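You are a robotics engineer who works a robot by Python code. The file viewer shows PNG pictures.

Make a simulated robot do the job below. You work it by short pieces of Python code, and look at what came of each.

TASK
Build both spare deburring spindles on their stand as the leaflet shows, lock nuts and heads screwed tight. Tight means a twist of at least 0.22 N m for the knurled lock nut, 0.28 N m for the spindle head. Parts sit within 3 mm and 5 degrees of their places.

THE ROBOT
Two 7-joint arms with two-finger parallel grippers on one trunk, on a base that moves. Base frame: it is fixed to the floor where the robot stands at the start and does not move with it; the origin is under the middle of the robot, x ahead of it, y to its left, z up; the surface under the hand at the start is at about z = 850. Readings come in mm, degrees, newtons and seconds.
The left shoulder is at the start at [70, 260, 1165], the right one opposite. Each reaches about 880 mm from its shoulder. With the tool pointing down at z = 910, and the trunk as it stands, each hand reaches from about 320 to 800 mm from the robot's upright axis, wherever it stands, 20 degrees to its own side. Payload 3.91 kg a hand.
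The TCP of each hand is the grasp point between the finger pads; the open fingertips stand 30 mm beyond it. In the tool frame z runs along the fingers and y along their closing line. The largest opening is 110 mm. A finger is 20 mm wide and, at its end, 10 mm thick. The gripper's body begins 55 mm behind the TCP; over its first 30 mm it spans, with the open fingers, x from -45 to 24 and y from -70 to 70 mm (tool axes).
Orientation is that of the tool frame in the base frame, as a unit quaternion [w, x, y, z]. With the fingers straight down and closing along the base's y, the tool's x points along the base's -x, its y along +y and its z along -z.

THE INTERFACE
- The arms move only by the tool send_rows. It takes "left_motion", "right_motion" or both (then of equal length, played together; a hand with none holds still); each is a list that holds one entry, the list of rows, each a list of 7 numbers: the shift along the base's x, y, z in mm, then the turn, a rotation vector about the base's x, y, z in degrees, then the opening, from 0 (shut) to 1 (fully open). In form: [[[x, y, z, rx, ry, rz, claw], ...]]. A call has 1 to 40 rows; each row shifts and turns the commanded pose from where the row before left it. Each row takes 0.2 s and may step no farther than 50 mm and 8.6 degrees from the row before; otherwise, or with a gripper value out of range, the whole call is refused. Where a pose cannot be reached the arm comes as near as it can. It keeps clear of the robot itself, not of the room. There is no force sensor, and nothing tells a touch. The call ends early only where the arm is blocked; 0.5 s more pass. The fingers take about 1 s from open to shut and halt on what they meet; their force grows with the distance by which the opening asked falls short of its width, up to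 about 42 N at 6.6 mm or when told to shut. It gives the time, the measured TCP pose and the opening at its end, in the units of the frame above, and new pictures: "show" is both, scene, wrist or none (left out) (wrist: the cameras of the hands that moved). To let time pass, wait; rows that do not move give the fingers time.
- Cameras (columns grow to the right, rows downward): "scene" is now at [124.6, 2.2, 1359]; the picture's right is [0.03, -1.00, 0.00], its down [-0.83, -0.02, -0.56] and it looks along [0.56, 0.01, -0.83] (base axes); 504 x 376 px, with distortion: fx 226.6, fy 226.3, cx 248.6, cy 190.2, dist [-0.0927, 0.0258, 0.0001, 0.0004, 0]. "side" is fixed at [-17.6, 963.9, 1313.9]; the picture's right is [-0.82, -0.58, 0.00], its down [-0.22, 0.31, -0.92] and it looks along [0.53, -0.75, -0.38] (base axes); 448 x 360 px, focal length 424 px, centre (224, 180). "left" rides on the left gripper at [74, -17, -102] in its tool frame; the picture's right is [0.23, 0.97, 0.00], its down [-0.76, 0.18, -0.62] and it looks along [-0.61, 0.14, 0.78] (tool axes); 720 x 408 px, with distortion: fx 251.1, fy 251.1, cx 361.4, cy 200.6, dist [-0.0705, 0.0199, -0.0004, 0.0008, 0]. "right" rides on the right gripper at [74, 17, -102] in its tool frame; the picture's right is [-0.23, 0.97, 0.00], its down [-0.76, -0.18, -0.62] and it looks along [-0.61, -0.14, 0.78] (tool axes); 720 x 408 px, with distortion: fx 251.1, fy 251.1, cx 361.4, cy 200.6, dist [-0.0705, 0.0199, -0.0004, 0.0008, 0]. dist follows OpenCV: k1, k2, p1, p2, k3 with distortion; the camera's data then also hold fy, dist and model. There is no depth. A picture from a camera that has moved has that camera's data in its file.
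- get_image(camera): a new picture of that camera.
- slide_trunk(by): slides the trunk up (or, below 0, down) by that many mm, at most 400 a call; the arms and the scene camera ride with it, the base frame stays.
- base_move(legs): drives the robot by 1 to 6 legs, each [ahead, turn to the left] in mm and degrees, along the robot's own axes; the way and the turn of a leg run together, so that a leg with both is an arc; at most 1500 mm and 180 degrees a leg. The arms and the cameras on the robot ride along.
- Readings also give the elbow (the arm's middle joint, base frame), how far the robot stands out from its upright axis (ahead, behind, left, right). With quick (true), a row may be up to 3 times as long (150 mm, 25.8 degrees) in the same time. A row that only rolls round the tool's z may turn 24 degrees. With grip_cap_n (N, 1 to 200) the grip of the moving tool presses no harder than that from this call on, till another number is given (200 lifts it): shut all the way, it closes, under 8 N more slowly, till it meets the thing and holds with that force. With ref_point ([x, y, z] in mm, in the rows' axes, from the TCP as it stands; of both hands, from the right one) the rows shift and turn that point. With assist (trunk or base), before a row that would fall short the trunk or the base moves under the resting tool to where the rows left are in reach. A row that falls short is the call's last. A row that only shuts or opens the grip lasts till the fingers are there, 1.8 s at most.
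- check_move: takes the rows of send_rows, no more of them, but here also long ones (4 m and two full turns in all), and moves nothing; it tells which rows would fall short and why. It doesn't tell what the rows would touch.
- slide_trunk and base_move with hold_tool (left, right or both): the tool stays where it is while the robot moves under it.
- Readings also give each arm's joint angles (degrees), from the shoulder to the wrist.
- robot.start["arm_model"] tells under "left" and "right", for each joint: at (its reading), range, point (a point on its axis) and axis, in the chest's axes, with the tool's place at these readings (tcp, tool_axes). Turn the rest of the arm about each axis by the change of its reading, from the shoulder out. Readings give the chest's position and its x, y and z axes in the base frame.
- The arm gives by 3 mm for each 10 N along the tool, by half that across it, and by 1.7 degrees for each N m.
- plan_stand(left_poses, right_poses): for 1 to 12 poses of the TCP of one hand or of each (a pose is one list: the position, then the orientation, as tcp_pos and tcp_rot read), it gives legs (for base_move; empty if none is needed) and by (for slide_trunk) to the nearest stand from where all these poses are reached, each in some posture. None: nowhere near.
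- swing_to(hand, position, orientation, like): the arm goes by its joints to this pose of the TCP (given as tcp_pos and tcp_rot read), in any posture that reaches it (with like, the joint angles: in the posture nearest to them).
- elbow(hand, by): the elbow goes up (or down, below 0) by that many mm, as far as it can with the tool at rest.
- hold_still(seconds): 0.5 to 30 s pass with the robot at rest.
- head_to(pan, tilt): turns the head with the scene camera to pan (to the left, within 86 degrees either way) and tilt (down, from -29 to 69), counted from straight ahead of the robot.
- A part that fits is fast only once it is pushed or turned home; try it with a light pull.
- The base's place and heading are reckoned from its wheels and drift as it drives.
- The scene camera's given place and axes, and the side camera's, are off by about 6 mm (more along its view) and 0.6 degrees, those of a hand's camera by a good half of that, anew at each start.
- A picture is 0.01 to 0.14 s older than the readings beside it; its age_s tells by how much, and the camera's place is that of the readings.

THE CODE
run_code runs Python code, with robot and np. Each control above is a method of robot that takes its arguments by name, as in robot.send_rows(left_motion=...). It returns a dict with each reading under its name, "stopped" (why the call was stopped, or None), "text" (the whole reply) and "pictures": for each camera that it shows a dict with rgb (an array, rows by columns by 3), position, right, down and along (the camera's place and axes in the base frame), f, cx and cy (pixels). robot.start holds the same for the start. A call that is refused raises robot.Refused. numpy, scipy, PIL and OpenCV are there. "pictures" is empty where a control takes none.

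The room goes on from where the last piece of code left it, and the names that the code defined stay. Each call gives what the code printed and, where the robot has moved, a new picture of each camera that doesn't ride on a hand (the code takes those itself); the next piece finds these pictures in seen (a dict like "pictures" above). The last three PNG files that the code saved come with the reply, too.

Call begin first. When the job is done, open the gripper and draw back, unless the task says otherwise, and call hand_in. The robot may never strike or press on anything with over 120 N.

Request:
begin()

```text
The code runs in /workdir/runs/start0.
clock: 0.0
left_tcp_pos: [466.4, 425.3, 999.9]
left_tcp_rot: [0.0, 0.0, 1.0, 0.001]
left_finger_gap: 110.1
left_joint angles: [-36.2, 138.1, 20.0, 112.5, -51.0, 24.4, 145.3]
left_elbow: [266.0, 506.3, 1380.1]
right_tcp_pos: [316.7, 7.4, 1164.5]
right_tcp_rot: [0.0, 0.0, 1.0, 0.0]
right_finger_gap: 110.0
right_joint angles: [129.4, 1.0, -75.7, 114.7, -83.6, 41.3, -148.7]
right_elbow: [358.5, -238.4, 1413.0]
trunk travel left (down, up): [-675.0, 265.0]
robot x, y, heading: [-0.4, -1.8, -0.2]
stands out: [519.0, 284.0, 588.0, 323.0]
chest position: [-0.1, -0.7, 1165.3]
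chest axes: [[1.0, 0.0, -0.0002], [0.0, 1.0, -0.0002], [0.0002, 0.0002, 1.0]]
head pan, tilt: [1.5, 55.9]
at 0 s; pictures: scene, side
```

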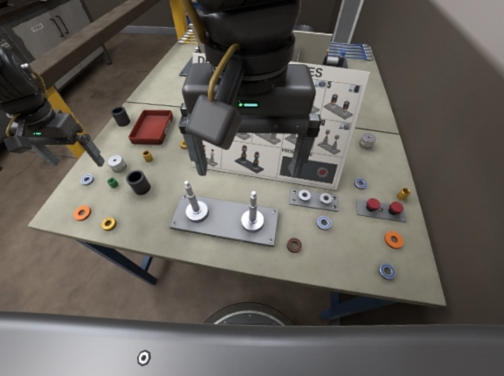

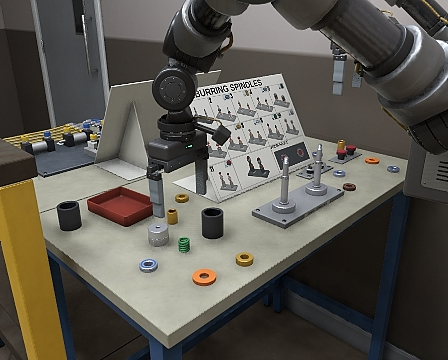

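```python
import cv2, os, json
from PIL import Image
print({k:(v if k not in('pictures','text') else None) for k,v in robot.start.items()})
print(robot.start['text'])
def save(p,name,scale=1):
    im=Image.fromarray(p['rgb'] if isinstance(p,dict) else p)
    if scale!=1: im=im.resize((int(im.width*scale),int(im.height*scale)),Image.LANCZOS)
    im.save(name)
for c in ['left','right','scene']:
    r=robot.get_image(camera=c)
    p=r['pictures'][c]
    print({k:v for k,v in p.items() if k!='rgb'})
    save(p,c+'.png',2)
```

```text
{'stopped': None, 'text': None, 'clock': 0.0, 'left_tcp_pos': [466.4, 425.3, 999.9], 'left_tcp_rot': [0.0, 0.0, 1.0, 0.001], 'left_finger_gap': 110.1, 'left_joint angles': [-36.2, 138.1, 20.0, 112.5, -51.0, 24.4, 145.3], 'left_elbow': [266.0, 506.3, 1380.1], 'right_tcp_pos': [316.7, 7.4, 1164.5], 'right_tcp_rot': [0.0, 0.0, 1.0, 0.0], 'right_finger_gap': 110.0, 'right_joint angles': [129.4, 1.0, -75.7, 114.7, -83.6, 41.3, -148.7], 'right_elbow': [358.5, -238.4, 1413.0], 'trunk travel left (down, up)': [-675.0, 265.0], 'robot x, y, heading': [-0.4, -1.8, -0.2], 'stands out': [519.0, 284.0, 588.0, 323.0], 'chest position': [-0.1, -0.7, 1165.3], 'chest axes': [[1.0, 0.0, -0.0002], [0.0, 1.0, -0.0002], [0.0002, 0.0002, 1.0]], 'head pan, tilt': [1.5, 55.9], 'pictures': None, 'arm_model': {'left': {'at': [-36.21, 138.15, 19.96, 112.53, -50.95, 24.4, 145.26], 'range': [[-66.0, 170.0], [-23.0, 147.0], [-147.0, 147.0], [2.0, 144.0], [-84.0, 84.0], [-115.0, 115.0], [-172.0, 172.0]], 'point': [[69.8, 187.6, 0.1], [69.8, 259.9, 0.1], [119.8, 335.7, 68.4], [264.0, 504.5, 216.1], [439.5, 406.8, 95.8], [465.8, 425.0, 25.2], [465.8, 424.9, -29.8]], 'axis': [[0.0, -1.0, -0.0002], [0.8069, 0.0001, -0.5907], [-0.44, -0.6671, -0.6012], [-0.095, 0.7002, -0.7076], [-0.7486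, -0.5188, -0.4129], [-0.5695, 0.822, -0.0004], [-0.0001, 0.0004, 1.0]], 'slides': [False, False, False, False, False, False, False], 'tcp': [465.8, 424.9, -164.8], 'tool_axes': [[-1.0, 0.0004, -0.0001], [0.0004, 1.0, -0.0004], [0.0001, -0.0004, -1.0]]}, 'right': {'at': [129.38, 0.97, -75.74, 114.74, -83.65, 41.32, -148.71], 'range': [[-66.0, 170.0], [-23.0, 147.0], [-147.0, 147.0], [2.0, 144.0], [-84.0, 84.0], [-115.0, 115.0], [-172.0, 172.0]], 'point': [[69.8, -188.0, 0.0], [69.8, -260.4, 0.0], [157.5, -262.3, 72.1], [357.8, -236.8, 246.4], [272.4, -18.8, 247.6], [316.1, 7.8, 189.4], [316.1, 7.8, 134.4]], 'axis': [[0.0, -1.0, -0.0002], [0.6346, 0.0001, -0.7729], [0.7727, -0.0171, 0.6345], [-0.6183, -0.2465, 0.7463], [0.6417, 0.3899, 0.6604], [-0.5194, 0.8545, 0.0001], [0.0001, 0.0002, -1.0]], 'slides': [False, False, False, False, False, False, False], 'tcp': [316.1, 7.8, -0.6], 'tool_axes': [[-1.0, -0.0001, -0.0001], [-0.0001, 1.0, 0.0002], [0.0001, 0.0002, -1.0]]}}}
clock: 0.0
left_tcp_pos: [466.4, 425.3, 999.9]
left_tcp_rot: [0.0, 0.0, 1.0, 0.001]
left_finger_gap: 110.1
left_joint angles: [-36.2, 138.1, 20.0, 112.5, -51.0, 24.4, 145.3]
left_elbow: [266.0, 506.3, 1380.1]
right_tcp_pos: [316.7, 7.4, 1164.5]
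right_tcp_rot: [0.0, 0.0, 1.0, 0.0]
right_finger_gap: 110.0
right_joint angles: [129.4, 1.0, -75.7, 114.7, -83.6, 41.3, -148.7]
right_elbow: [358.5, -238.4, 1413.0]
trunk travel left (down, up): [-675.0, 265.0]
robot x, y, heading: [-0.4, -1.8, -0.2]
stands out: [519.0, 284.0, 588.0, 323.0]
chest position: [-0.1, -0.7, 1165.3]
chest axes: [[1.0, 0.0, -0.0002], [0.0, 1.0, -0.0002], [0.0002, 0.0002, 1.0]]
head pan, tilt: [1.5, 55.9]
{'position': array([ 392.4,  407.8, 1101.3]), 'right': array([-2.255e-01,  9.742e-01, -2.000e-04]), 'down': array([0.7615, 0.1765, 0.6236]), 'along': array([ 0.6076,  0.1404, -0.7817]), 'f': 251.1, 'cx': 361.4, 'cy': 200.6, 'fy': 251.1, 'dist': array([-0.0705,  0.0199, -0.0004,  0.0008,  0.    ]), 'model': 'radial', 'age_s': 0.044}
{'position': array([ 243.3,   26.1, 1265.4]), 'right': array([ 0.2256,  0.9743, -0.    ]), 'down': array([ 0.7622, -0.1765,  0.6228]), 'along': array([ 0.6067, -0.1405, -0.7824]), 'f': 251.1, 'cx': 361.4, 'cy': 200.6, 'fy': 251.1, 'dist': array([-0.0705,  0.0199, -0.0004,  0.0008,  0.    ]), 'model': 'radial', 'age_s': 0.045}
{'position': array([ 124.6,    2.2, 1359. ]), 'right': array([ 2.610e-02, -9.997e-01,  2.000e-04]), 'down': array([-0.8278, -0.0217, -0.5606]), 'along': array([ 0.5604,  0.0145, -0.8281]), 'f': 226.6, 'cx': 248.6, 'cy': 190.2, 'fy': 226.3, 'dist': array([-0.0927,  0.0258,  0.0001,  0.0004,  0.    ]), 'model': 'radial', 'age_s': 0.03}
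at 0 s; pictures: left.png, right.png, scene.png
```

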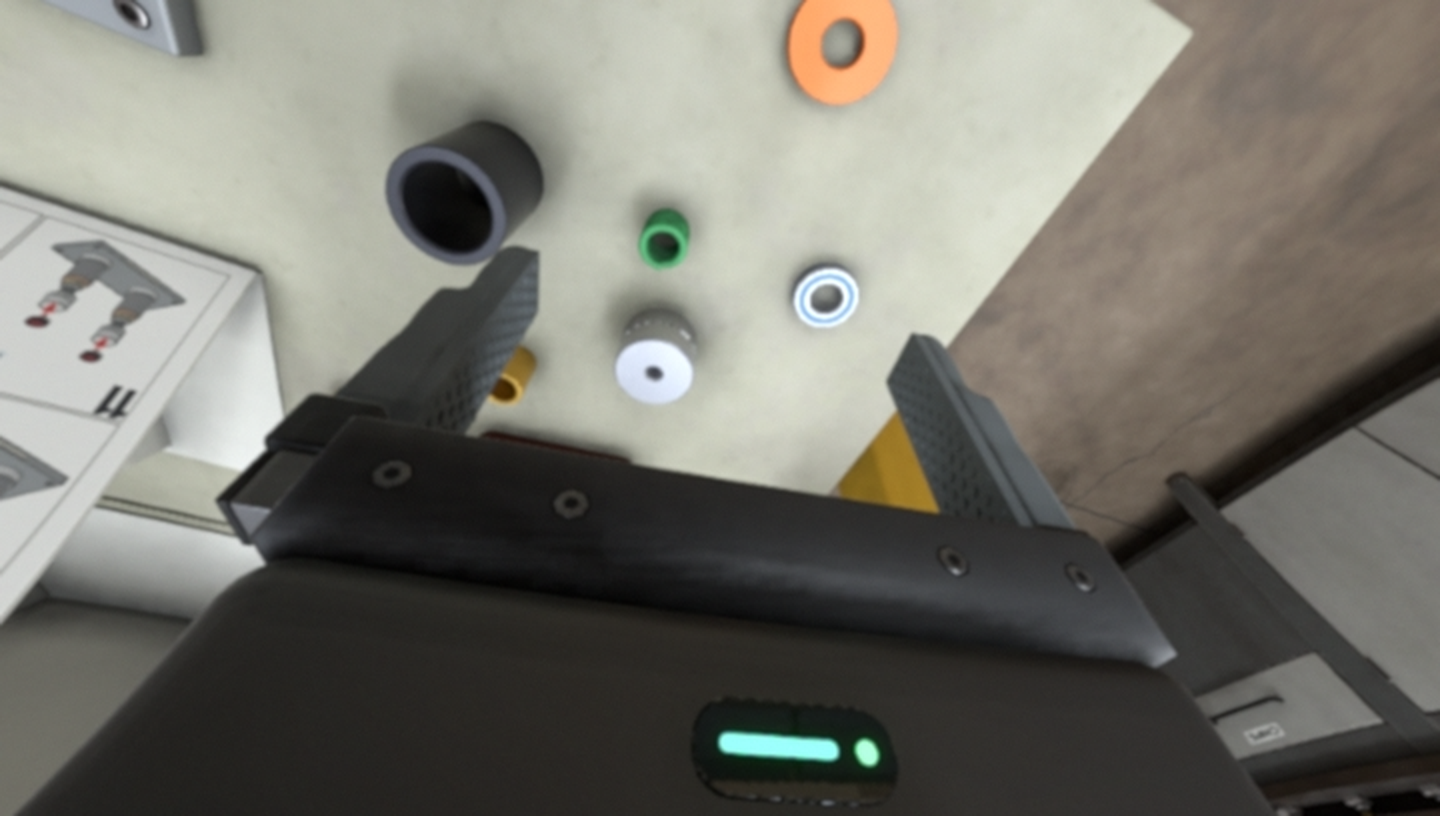

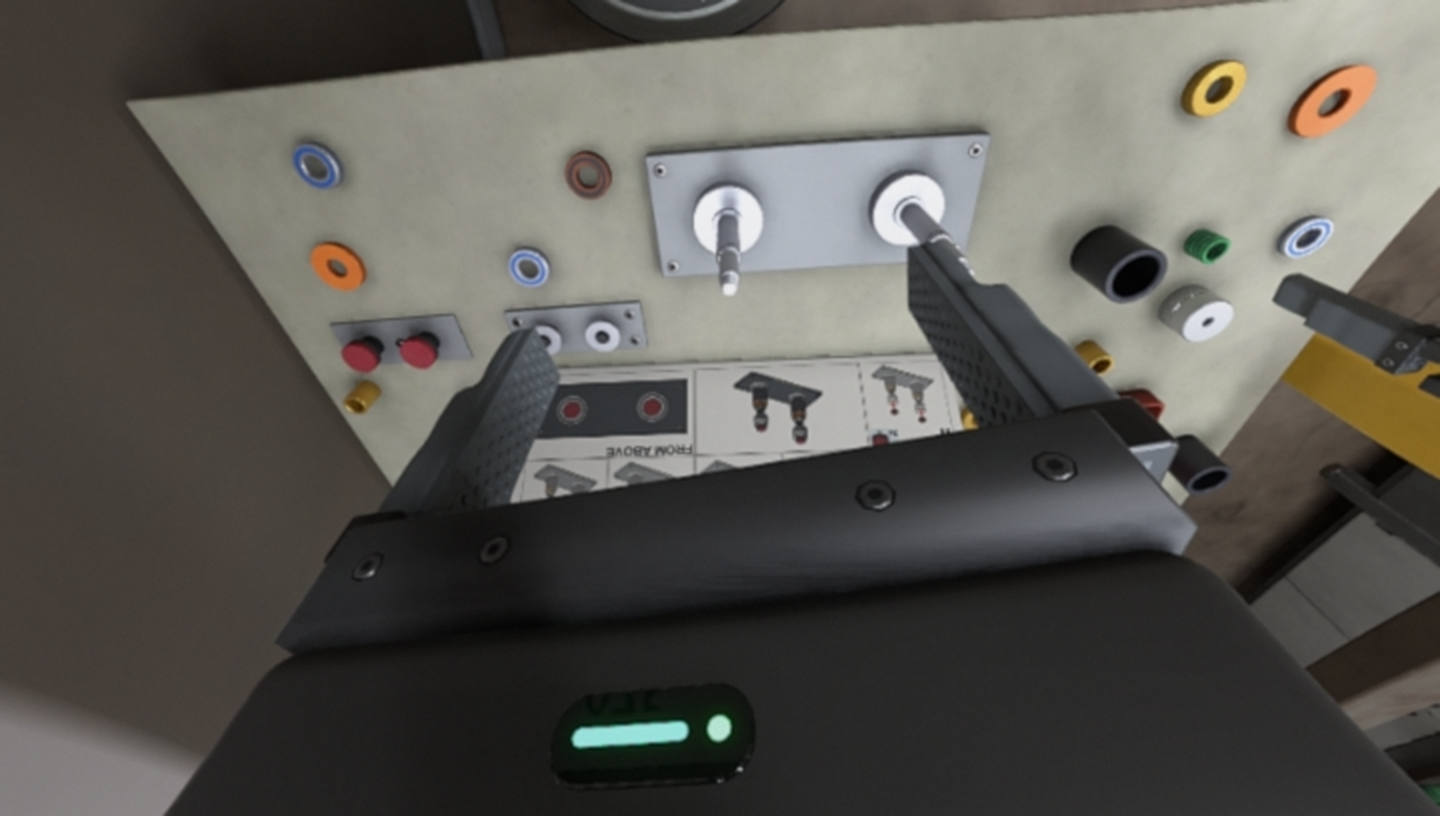

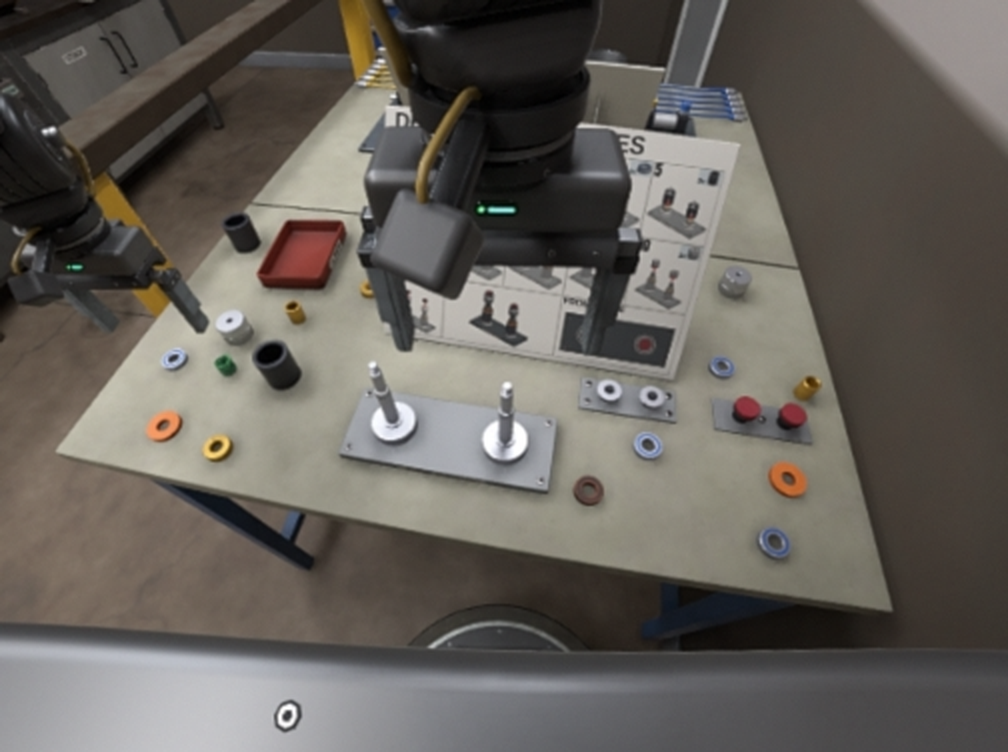

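```python
from scipy.spatial.transform import Rotation as Rot
np.set_printoptions(precision=1,suppress=True,linewidth=160)
S={'last':robot.start}
def q2R(q): return Rot.from_quat([q[1],q[2],q[3],q[0]])
def R2q(R):
    q=R.as_quat(); return [float(q[3]),float(q[0]),float(q[1]),float(q[2])]
def K_of(p):
    return np.array([[p['f'],0,p['cx']],[0,p.get('fy',p['f']),p['cy']],[0,0,1.]]), np.array(p.get('dist',np.zeros(5)),float)
def ray(p,uv):
    K,d=K_of(p)
    n=cv2.undistortPointsIter(np.array([[uv]],float),K,d,None,None,(3,50,1e-9))[0,0]
    v=n[0]*np.array(p['right'])+n[1]*np.array(p['down'])+np.array(p['along'])
    return np.array(p['position'],float),v/np.linalg.norm(v)
def hit(p,uv,z):
    o,v=ray(p,uv); return o+v*(z-o[2])/v[2]
def proj(p,X):
    X=np.atleast_2d(np.array(X,float))-np.array(p['position'])
    M=np.array([p['right'],p['down'],p['along']])
    c=X@M.T
    K,d=K_of(p)
    return cv2.projectPoints(c,np.zeros(3),np.zeros(3),K,d)[0][:,0]
def tri(obs):
    A=np.zeros((3,3));b=np.zeros(3)
    for p,uv in obs:
        o,v=ray(p,uv);M=np.eye(3)-np.outer(v,v);A+=M;b+=M@o
    X=np.linalg.solve(A,b)
    return X,[float(np.linalg.norm(proj(p,X)[0]-uv)) for p,uv in obs]
def img(c): return robot.get_image(camera=c)['pictures'][c]
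sc=img('scene'); pr=img('right'); pl=img('left'); sd=img('side')
for n,uv in dict(shaftL=(393,423),shaftR=(505,442),leafBR=(675,380),leafBL=(395,338),tFL=(57,452),tFR=(890,610),brgFR=(773,543),orR=(787,479),brown=(588,490),orL=(163,427),headR=(733,290),blackfar=(245,245)).items():
    print(n,hit(sc,(uv[0]/2,uv[1]/2),850))
print(tri([(sc,(505/2,385/2)),(pr,(729/2,290/2)),(sd,(320,146))]))
print(tri([(sc,(739/2,143/2)),(sd,(281,71))]))
print(tri([(sc,(163/2,427/2)),(pr,(1333/2,101/2)),(pl,(843/2,43/2)),(sd,(204,275))]))
save(sd,'side.png',3)
```

```text
shaftL [399.5 142.9 850. ]
shaftR [376.7  -1.  850. ]
leafBR [ 476.2 -233.4  850. ]
leafBL [539.8 161.9 850. ]
tFL [340.6 585.2 850. ]
tFR [ 183.9 -415.5  850. ]
brgFR [ 255.3 -306.   850. ]
orR [ 332.5 -347.1  850. ]
brown [316.3 -99.5 850. ]
orL [382.7 452.6 850. ]
headR [ 656.1 -366.   850. ]
blackfar [748.6 467.6 850. ]
(array([373.4,  -0.1, 986.8]), [1.0395788070401373, 2.463611957867682, 0.41033400783726204])
(array([ 622.3, -252.9, 1114.8]), [2.918041509381681, 1.942533984555942])
(array([387.7, 455.1, 852.9]), [2.335398209690775, 0.5290730141801743, 5.0846564041561395, 1.954898073070216])
at 0 s; pictures: side.png
```

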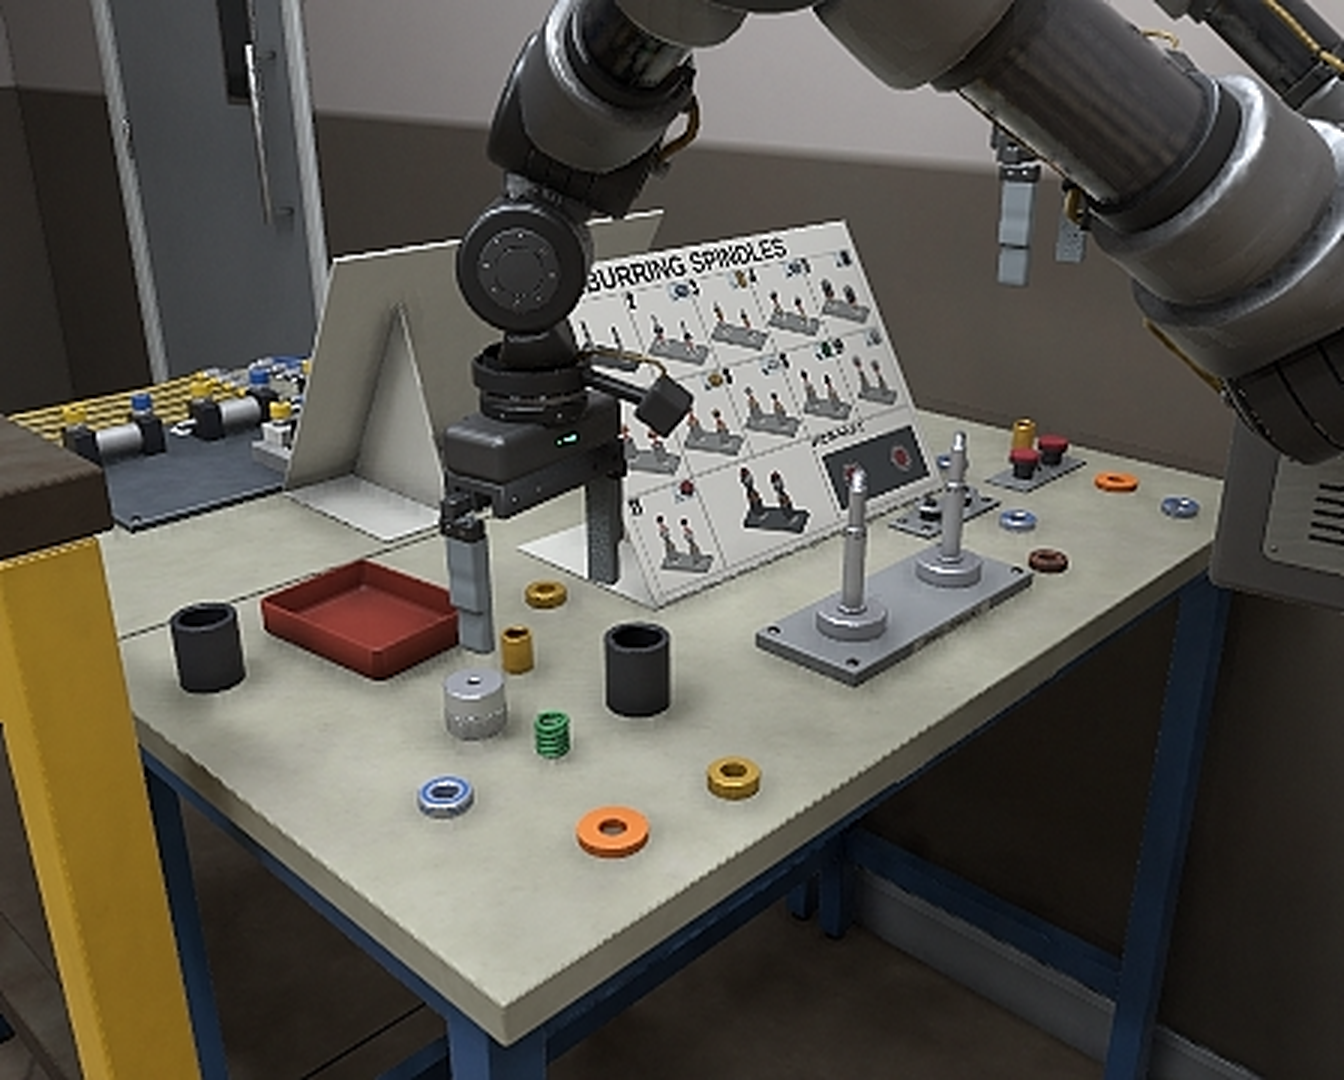

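```python
RD=q2R([0,0,1,0])
def Rz(a): return Rot.from_euler('z',a,degrees=True)
def Ry(a): return Rot.from_euler('y',a,degrees=True)
def Rx(a): return Rot.from_euler('x',a,degrees=True)
def ori(yaw=0,pitch=0,roll=0): return Rz(yaw)*Ry(-pitch)*Rx(roll)*RD   # pitch>0: fingers point forward
def upd(r): S['last']=r; return r
def pose(h): 
    r=S['last']; return np.array(r[h+'_tcp_pos'],float), q2R(r[h+'_tcp_rot'])
CMD={h:list(pose(h))+[1.0] for h in('left','right')}
def mkrows(p0,R0,p1,R1,g,step=40,rstep=8,nmin=1):
    d=np.array(p1,float)-p0; rv=(R1*R0.inv()).as_rotvec(degrees=True)
    n=int(max(nmin,np.ceil(np.linalg.norm(d)/step),np.ceil(np.linalg.norm(rv)/rstep)))
    return [[*map(float,d/n),*map(float,rv/n),float(g)] for i in range(n)]
def send(h,rows,**kw):
    out=None
    for i in range(0,len(rows),40):
        rr=rows[i:i+40]
        r=upd(robot.send_rows(**{h+'_motion':[rr]},**kw))
        for x in rr:
            CMD[h][0]=CMD[h][0]+np.array(x[:3]); CMD[h][1]=Rot.from_rotvec(x[3:6],degrees=True)*CMD[h][1]; CMD[h][2]=x[6]
        if r['stopped']:
            print('STOPPED',r['stopped']); 
            CMD[h][0],CMD[h][1]=pose(h)
            return r
    return r
def err(h):
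    p,R=pose(h); return p-CMD[h][0],(R*CMD[h][1].inv()).as_rotvec(degrees=True)
def st(h):
    r=S['last'];p,R=pose(h);e=err(h)
    print(h,'t',r['clock'],'p',p,'err',np.round(e[0],1),np.round(e[1],1),'gap',r[h+'_finger_gap'],'J',r[h+'_joint angles'],'chestz',r['chest position'][2])
def goto(h,p=None,R=None,g=None,step=40,rstep=8,nmin=1,quiet=False,**kw):
    p0,R0,g0=CMD[h]
    r=send(h,mkrows(p0,R0,p0 if p is None else p,R0 if R is None else R,g0 if g is None else g,step,rstep,nmin),**kw)
    if not quiet: st(h)
    return r
def chk(h,wps):
    p0,R0,g=CMD[h];rows=[]
    for p,R in wps:
        rows+=mkrows(p0,R0,p,R,g,step=200,rstep=45);p0=np.array(p,float);R0=R
    return robot.check_move(**{h+'_motion':[rows]})['text']
print(chk('right',[((440,-27,1110),ori(0,40))]))
```

```text
every row is in reach
at 0 s; pictures: scene, side
```

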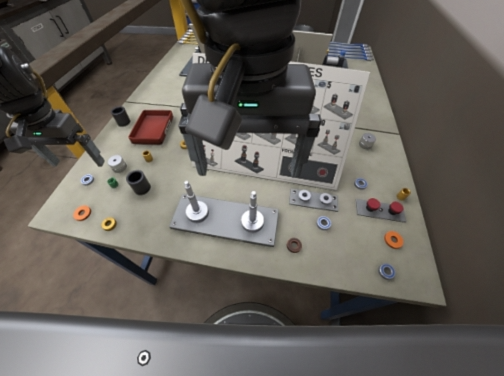

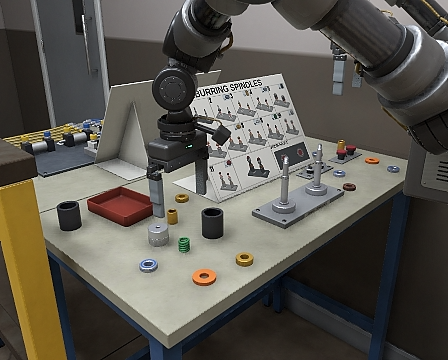

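```python
goto('right',(460,-27,1110),ori(0,50))
p1=img('right'); save(np.rot90(p1['rgb'],2),'a.png',2)
```

```text
right t 1.9 p [ 461.6  -25.2 1109.2] err [ 1.6  1.8 -0.8] [ 0.  -0.1 -0.1] gap 110.0 J [144.7, -9.0, -112.3, 131.2, -69.3, -11.3, -132.6] chestz 1163.7
at 2 s; pictures: scene, side, a.png
```

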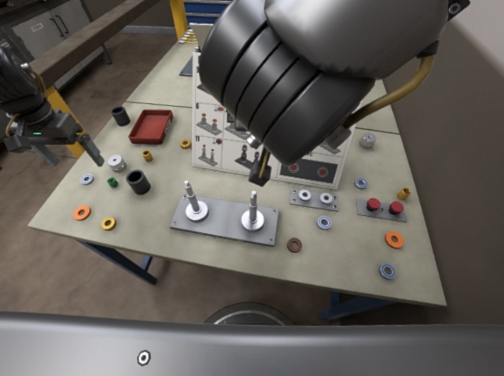

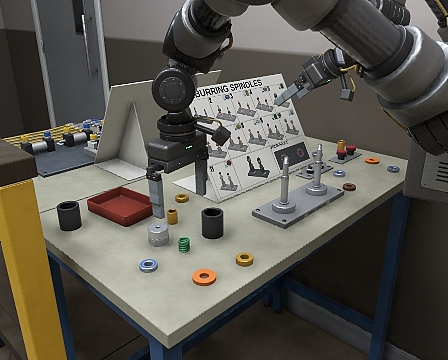

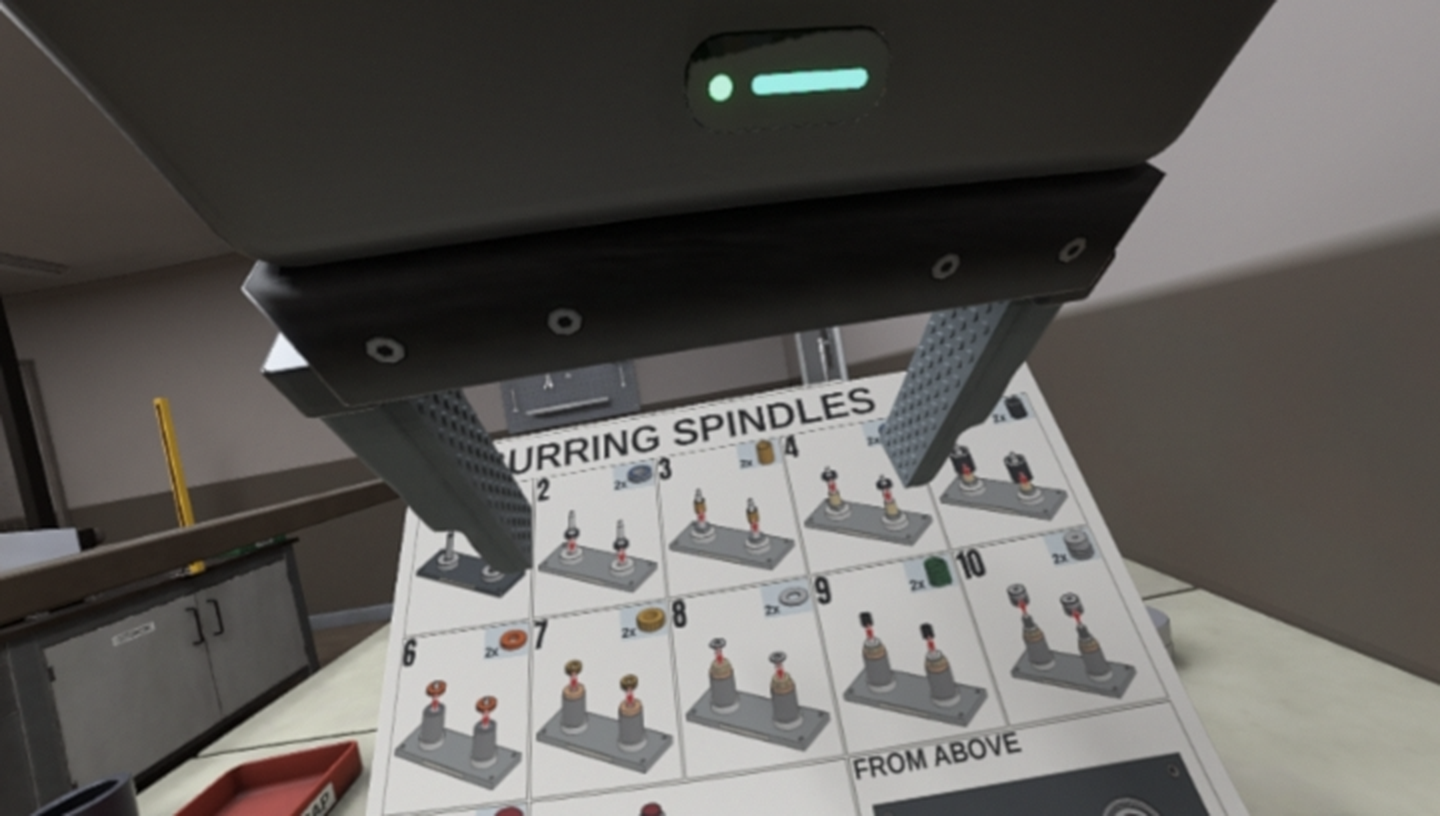

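```python
def up2(uv): return ((1440-uv[0])/2-0.5,(816-uv[1])/2-0.5)   # coords in a x2, rotated picture -> raw
print(tri([(p1,up2((1026,363))),(sc,(739/2,143/2)),(sd,(846/3,220/3))]))
print(tri([(pr,(1/2*935,357/2)),(sd,(656/3,607/3))]))
goto('right',(470,-27,1060),ori(0,35))
p2=img('right'); save(np.rot90(p2['rgb'],2),'a.png',2)
```

```text
(array([ 624. , -257.5, 1107.6]), [3.192533587621269, 0.6916707920363078, 1.489973382741566])
(array([561., 172., 846.]), [0.12091576316970087, 0.055591823921532384])
right t 2.8 p [ 470.2  -26.4 1058.7] err [ 0.2  0.6 -1.3] [-0.1 -0.  -0.1] gap 110.0 J [135.4, -3.9, -113.6, 124.0, -64.1, -4.3, -145.2] chestz 1165.7
at 3 s; pictures: scene, side, a.png
```

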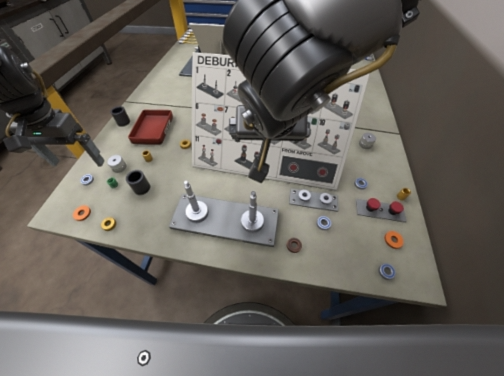

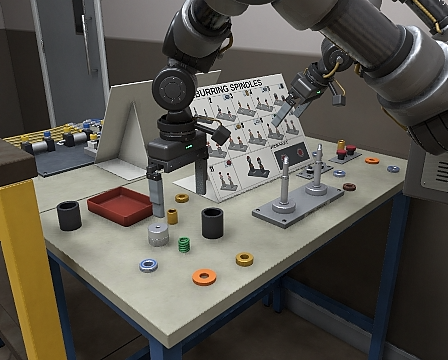

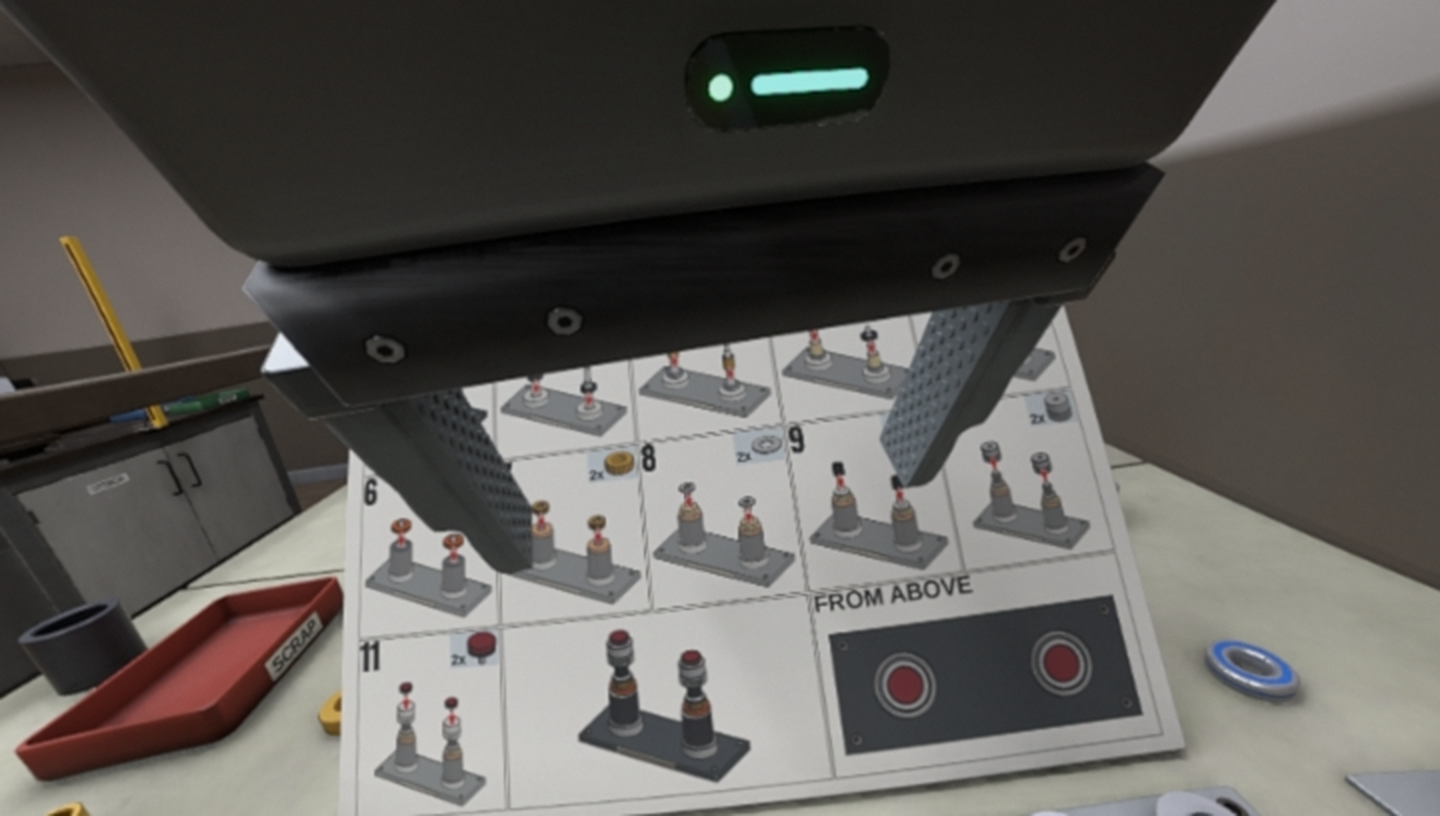

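```python
print(tri([(p2,up2((1184,750))),(sc,(675/2,380/2)),(sd,(932/3,478/3))]))
for a,b in [((849,758),(810,592)),((684,779),(650,610)),((1168,702),(1114,552)),((531,620),(503,462)),((808,577),(786,425))]:
    print(tri([(p1,up2(a)),(p2,up2(b))]))
```

```text
(array([ 482.8, -230.9,  854.4]), [3.349462524067839, 3.044667384903978, 3.40521987631607])
(array([525.7, -64.7, 960.7]), [1.2123898542507632, 1.0995176640595987])
(array([502.3,   1.6, 989.1]), [0.5643705889790465, 0.49590837355029527])
(array([ 518. , -217.6,  944.2]), [0.7654203417249448, 0.6192865051303321])
(array([ 626.8,   73.7, 1011.2]), [1.5056484916572554, 1.5598583793236727])
(array([ 560.4,  -70.4, 1026. ]), [0.26720738517654824, 0.2753104691481559])
at 3 s; pictures: none, as the robot has not moved
```

```python
LB=np.array([548,168,850.]); le=-np.array([0.156,0.988,0]); lu=np.array([0.477,-0.075,0.876]); ln=np.cross(le,lu); print(ln)
def rect(p,s0,s1,t0,t1,sc_=6):
    ss,tt=np.meshgrid(np.arange(s0,s1,1/sc_),np.arange(t1,t0,-1/sc_))
    X=LB+ss[...,None]*le+tt[...,None]*lu
    uv=proj(p,X.reshape(-1,3)).reshape(*ss.shape,2).astype(np.float32)
    return cv2.remap(p['rgb'],uv[...,0],uv[...,1],cv2.INTER_CUBIC)
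GP=np.array([[x,y,z] for x in(-10,10) for y in(-70,70) for z in (30,)]+[[x,y,z] for x in(-45,24) for y in(-75,75) for z in(-55,-85)]+[[x,y,z] for x in(-55,55) for y in(-75,75) for z in(-140,)],float)
def clear(p,R): return ((p+R.apply(GP)-LB)@ln).min()
def lview(s,t,pitch=32,d=55):
    R=ori(-4,pitch); X=LB+s*le+t*lu
    # fingertips' middle stands d off the board
    p=X+ln*d-R.apply([0,0,30]); return p,R
for s,t in[(80,245),(200,245),(320,245),(320,160),(200,160),(80,160),(100,80)]:
    p,R=lview(s,t); print(p,clear(p,R))
```

```text
[-0.9  0.1  0.5]
[ 588.9   79.2 1116.6] 44.89574435924601
[ 570.2  -39.3 1116.6] 44.89574435924604
[ 551.5 -157.9 1116.6] 44.895744359246066
[ 510.9 -151.5 1042.2] 44.89574435924595
[ 529.7  -33.  1042.2] 44.89574435924603
[ 548.4   85.6 1042.2] 44.89574435924601
[507.1  71.8 972.1] 44.89574435924607
at 3 s; pictures: none, as the robot has not moved
```

```python
LV={}
for i,(s,t) in enumerate([(320,255),(200,255),(90,255)]):
    p,R=lview(s,t,d=50)
    if i==0: goto('right',(480,-100,1110),R)
    goto('right',p,R)
    LV[s,t]=img('right')
    save(rect(LV[s,t],s-100,s+100,t-115,t+35,6),f'l{i}.png')
```

```text
right t 4.1 p [ 480.1  -98.  1109.7] err [ 0.1  2.  -0.3] [0.3 0.1 0. ] gap 110.0 J [140.5, 9.6, -114.3, 126.3, -64.3, 3.7, -153.2] chestz 1165.7
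right t 5.3 p [ 561.4 -156.9 1123.6] err [0.8 2.4 0.6] [0.2 0.1 0. ] gap 110.0 J [143.7, 13.9, -131.5, 114.0, -51.3, 6.2, -172.3] chestz 1163.9
right t 6.7 p [ 578.1  -40.4 1121.2] err [-1.2  0.4 -1.8] [ 0.1 -0.1 -0. ] gap 110.0 J [139.8, -2.3, -126.5, 99.5, -52.8, 12.2, -166.7] chestz 1164.9
right t 8.3 p [ 596.    68.8 1121.9] err [-0.5  0.9 -1.1] [ 0.  -0.  -0.2] gap 110.0 J [133.4, -16.6, -121.2, 76.9, -60.5, 18.4, -171.6] chestz 1165.2
at 8 s; pictures: scene, side, l0.png, l1.png, l2.png
```

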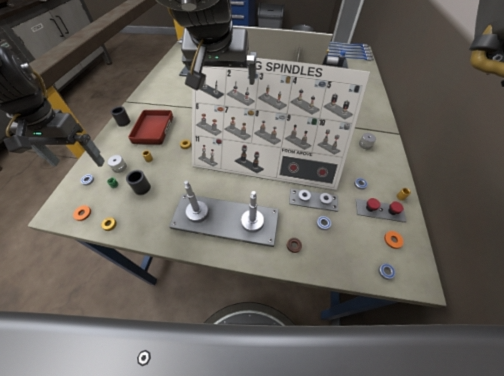

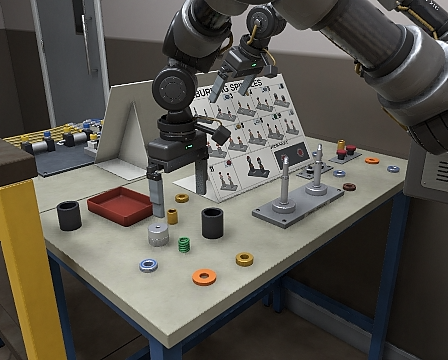

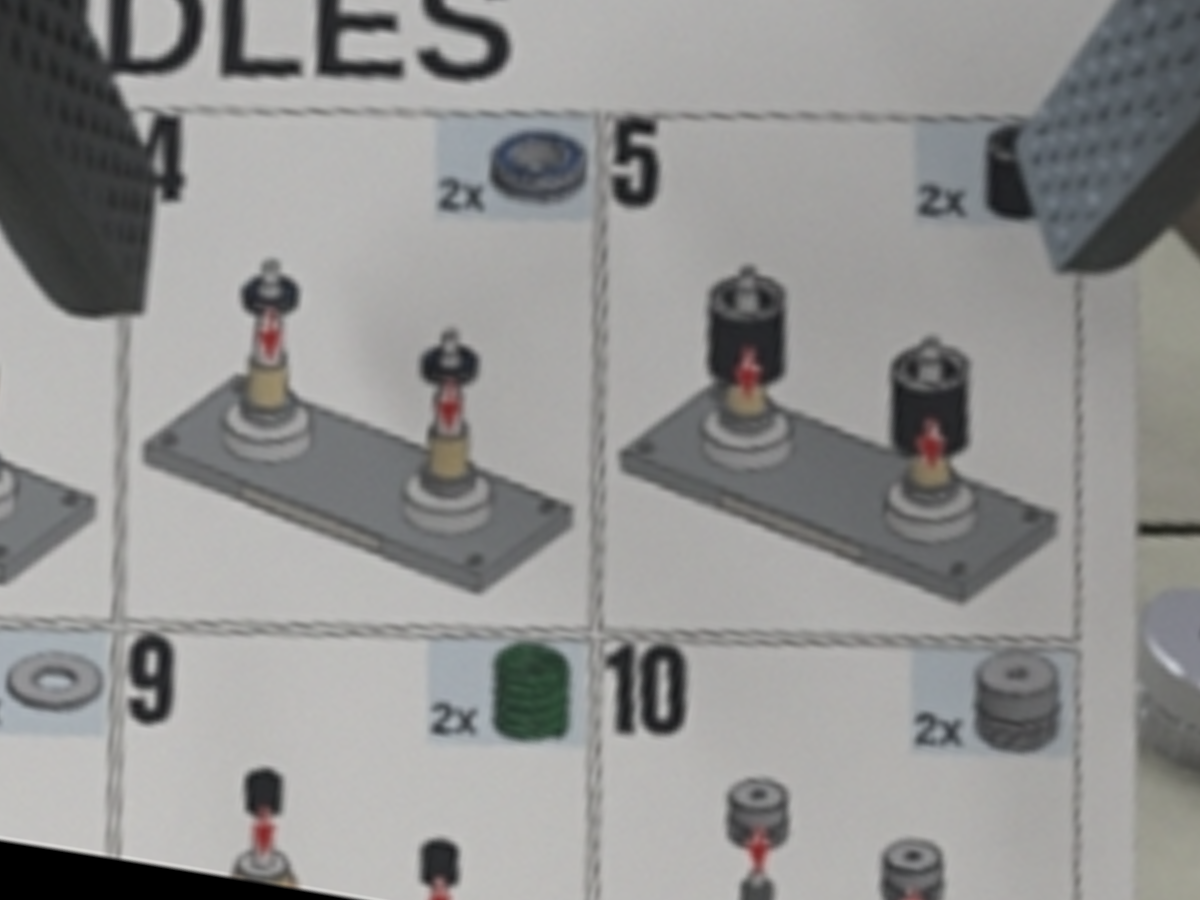

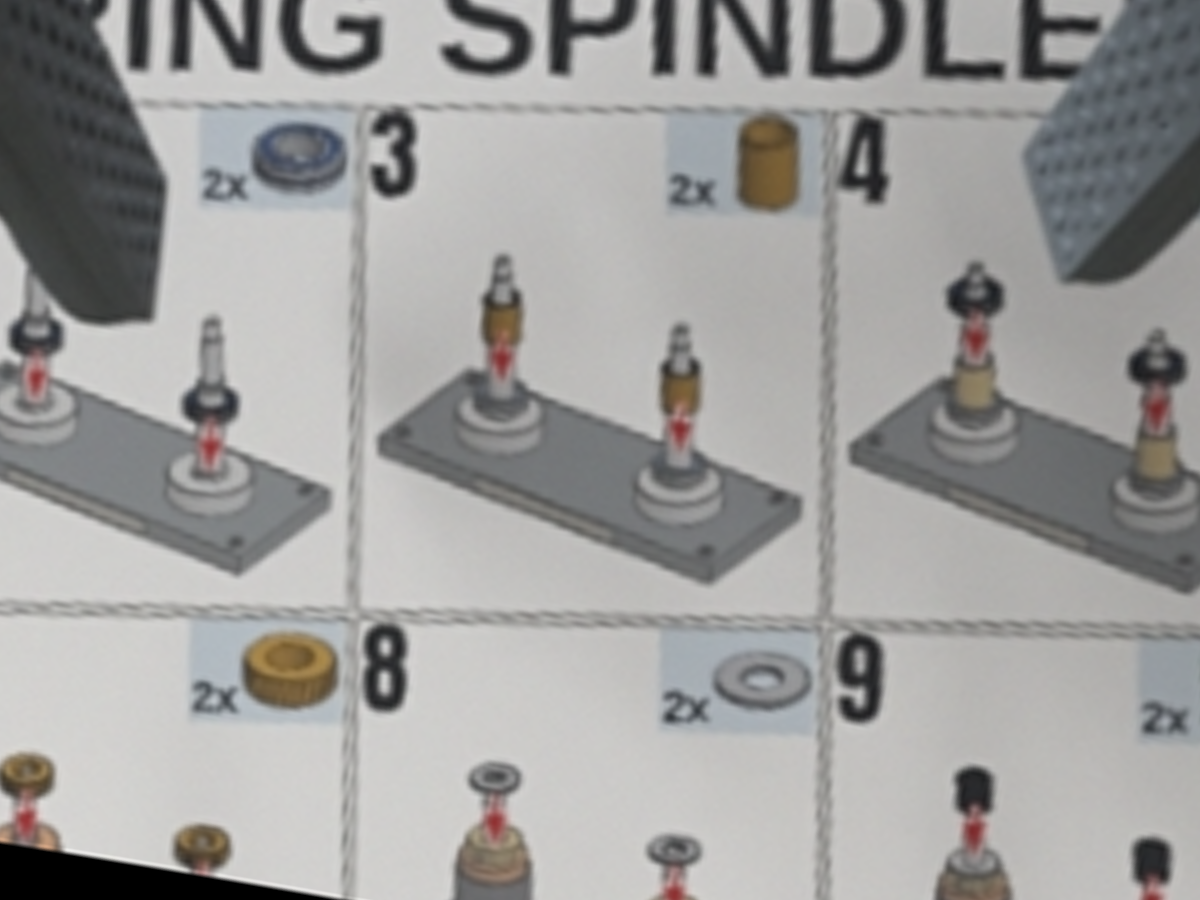

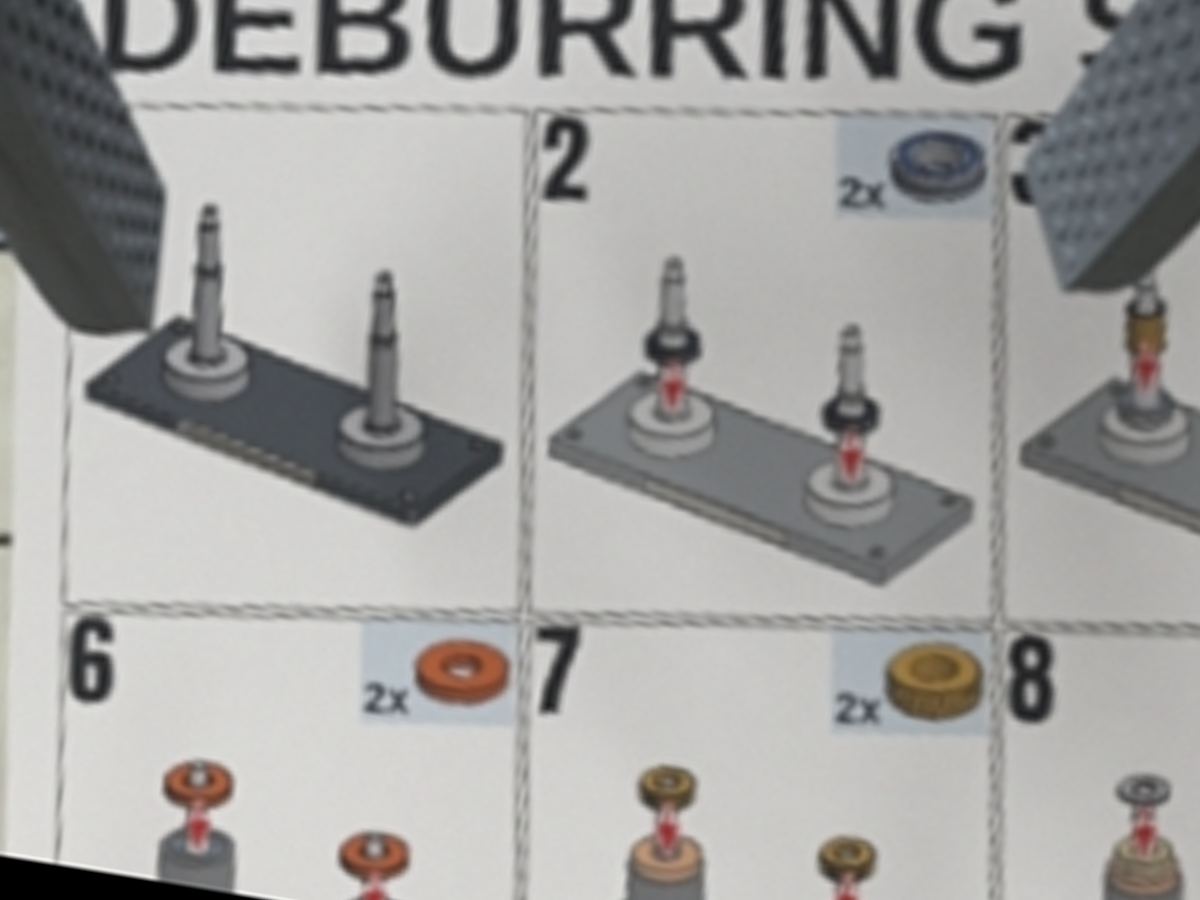

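```python
for i,(s,t) in enumerate([(90,170),(200,170),(320,170)]):
    p,R=lview(s,t,d=50)
    goto('right',p,R)
    LV[s,t]=img('right')
    save(rect(LV[s,t],s-100,s+100,t-115,t+20,6),f'l{i}.png')
```

```text
right t 9.4 p [ 556.5   74.  1047.3] err [ 0.6 -0.3 -1.2] [ 0.1 -0.1 -0. ] gap 110.0 J [128.9, -17.4, -119.7, 88.9, -60.3, 7.7, -160.2] chestz 1165.2
right t 10.4 p [ 539.4  -34.6 1049.1] err [ 0.6 -0.2  0.6] [ 0.4 -0.2  0.1] gap 110.0 J [131.2, -2.0, -120.6, 110.0, -59.7, -0.8, -157.3] chestz 1164.7
right t 12.4 p [ 520.4 -154.3 1047.4] err [ 0.4 -1.3 -1.1] [ 0.2  0.1 -0.1] gap 110.0 J [133.9, 14.9, -125.6, 125.9, -58.7, -7.9, -161.4] chestz 1164.5
at 12 s; pictures: scene, side, l0.png, l1.png, l2.png
```

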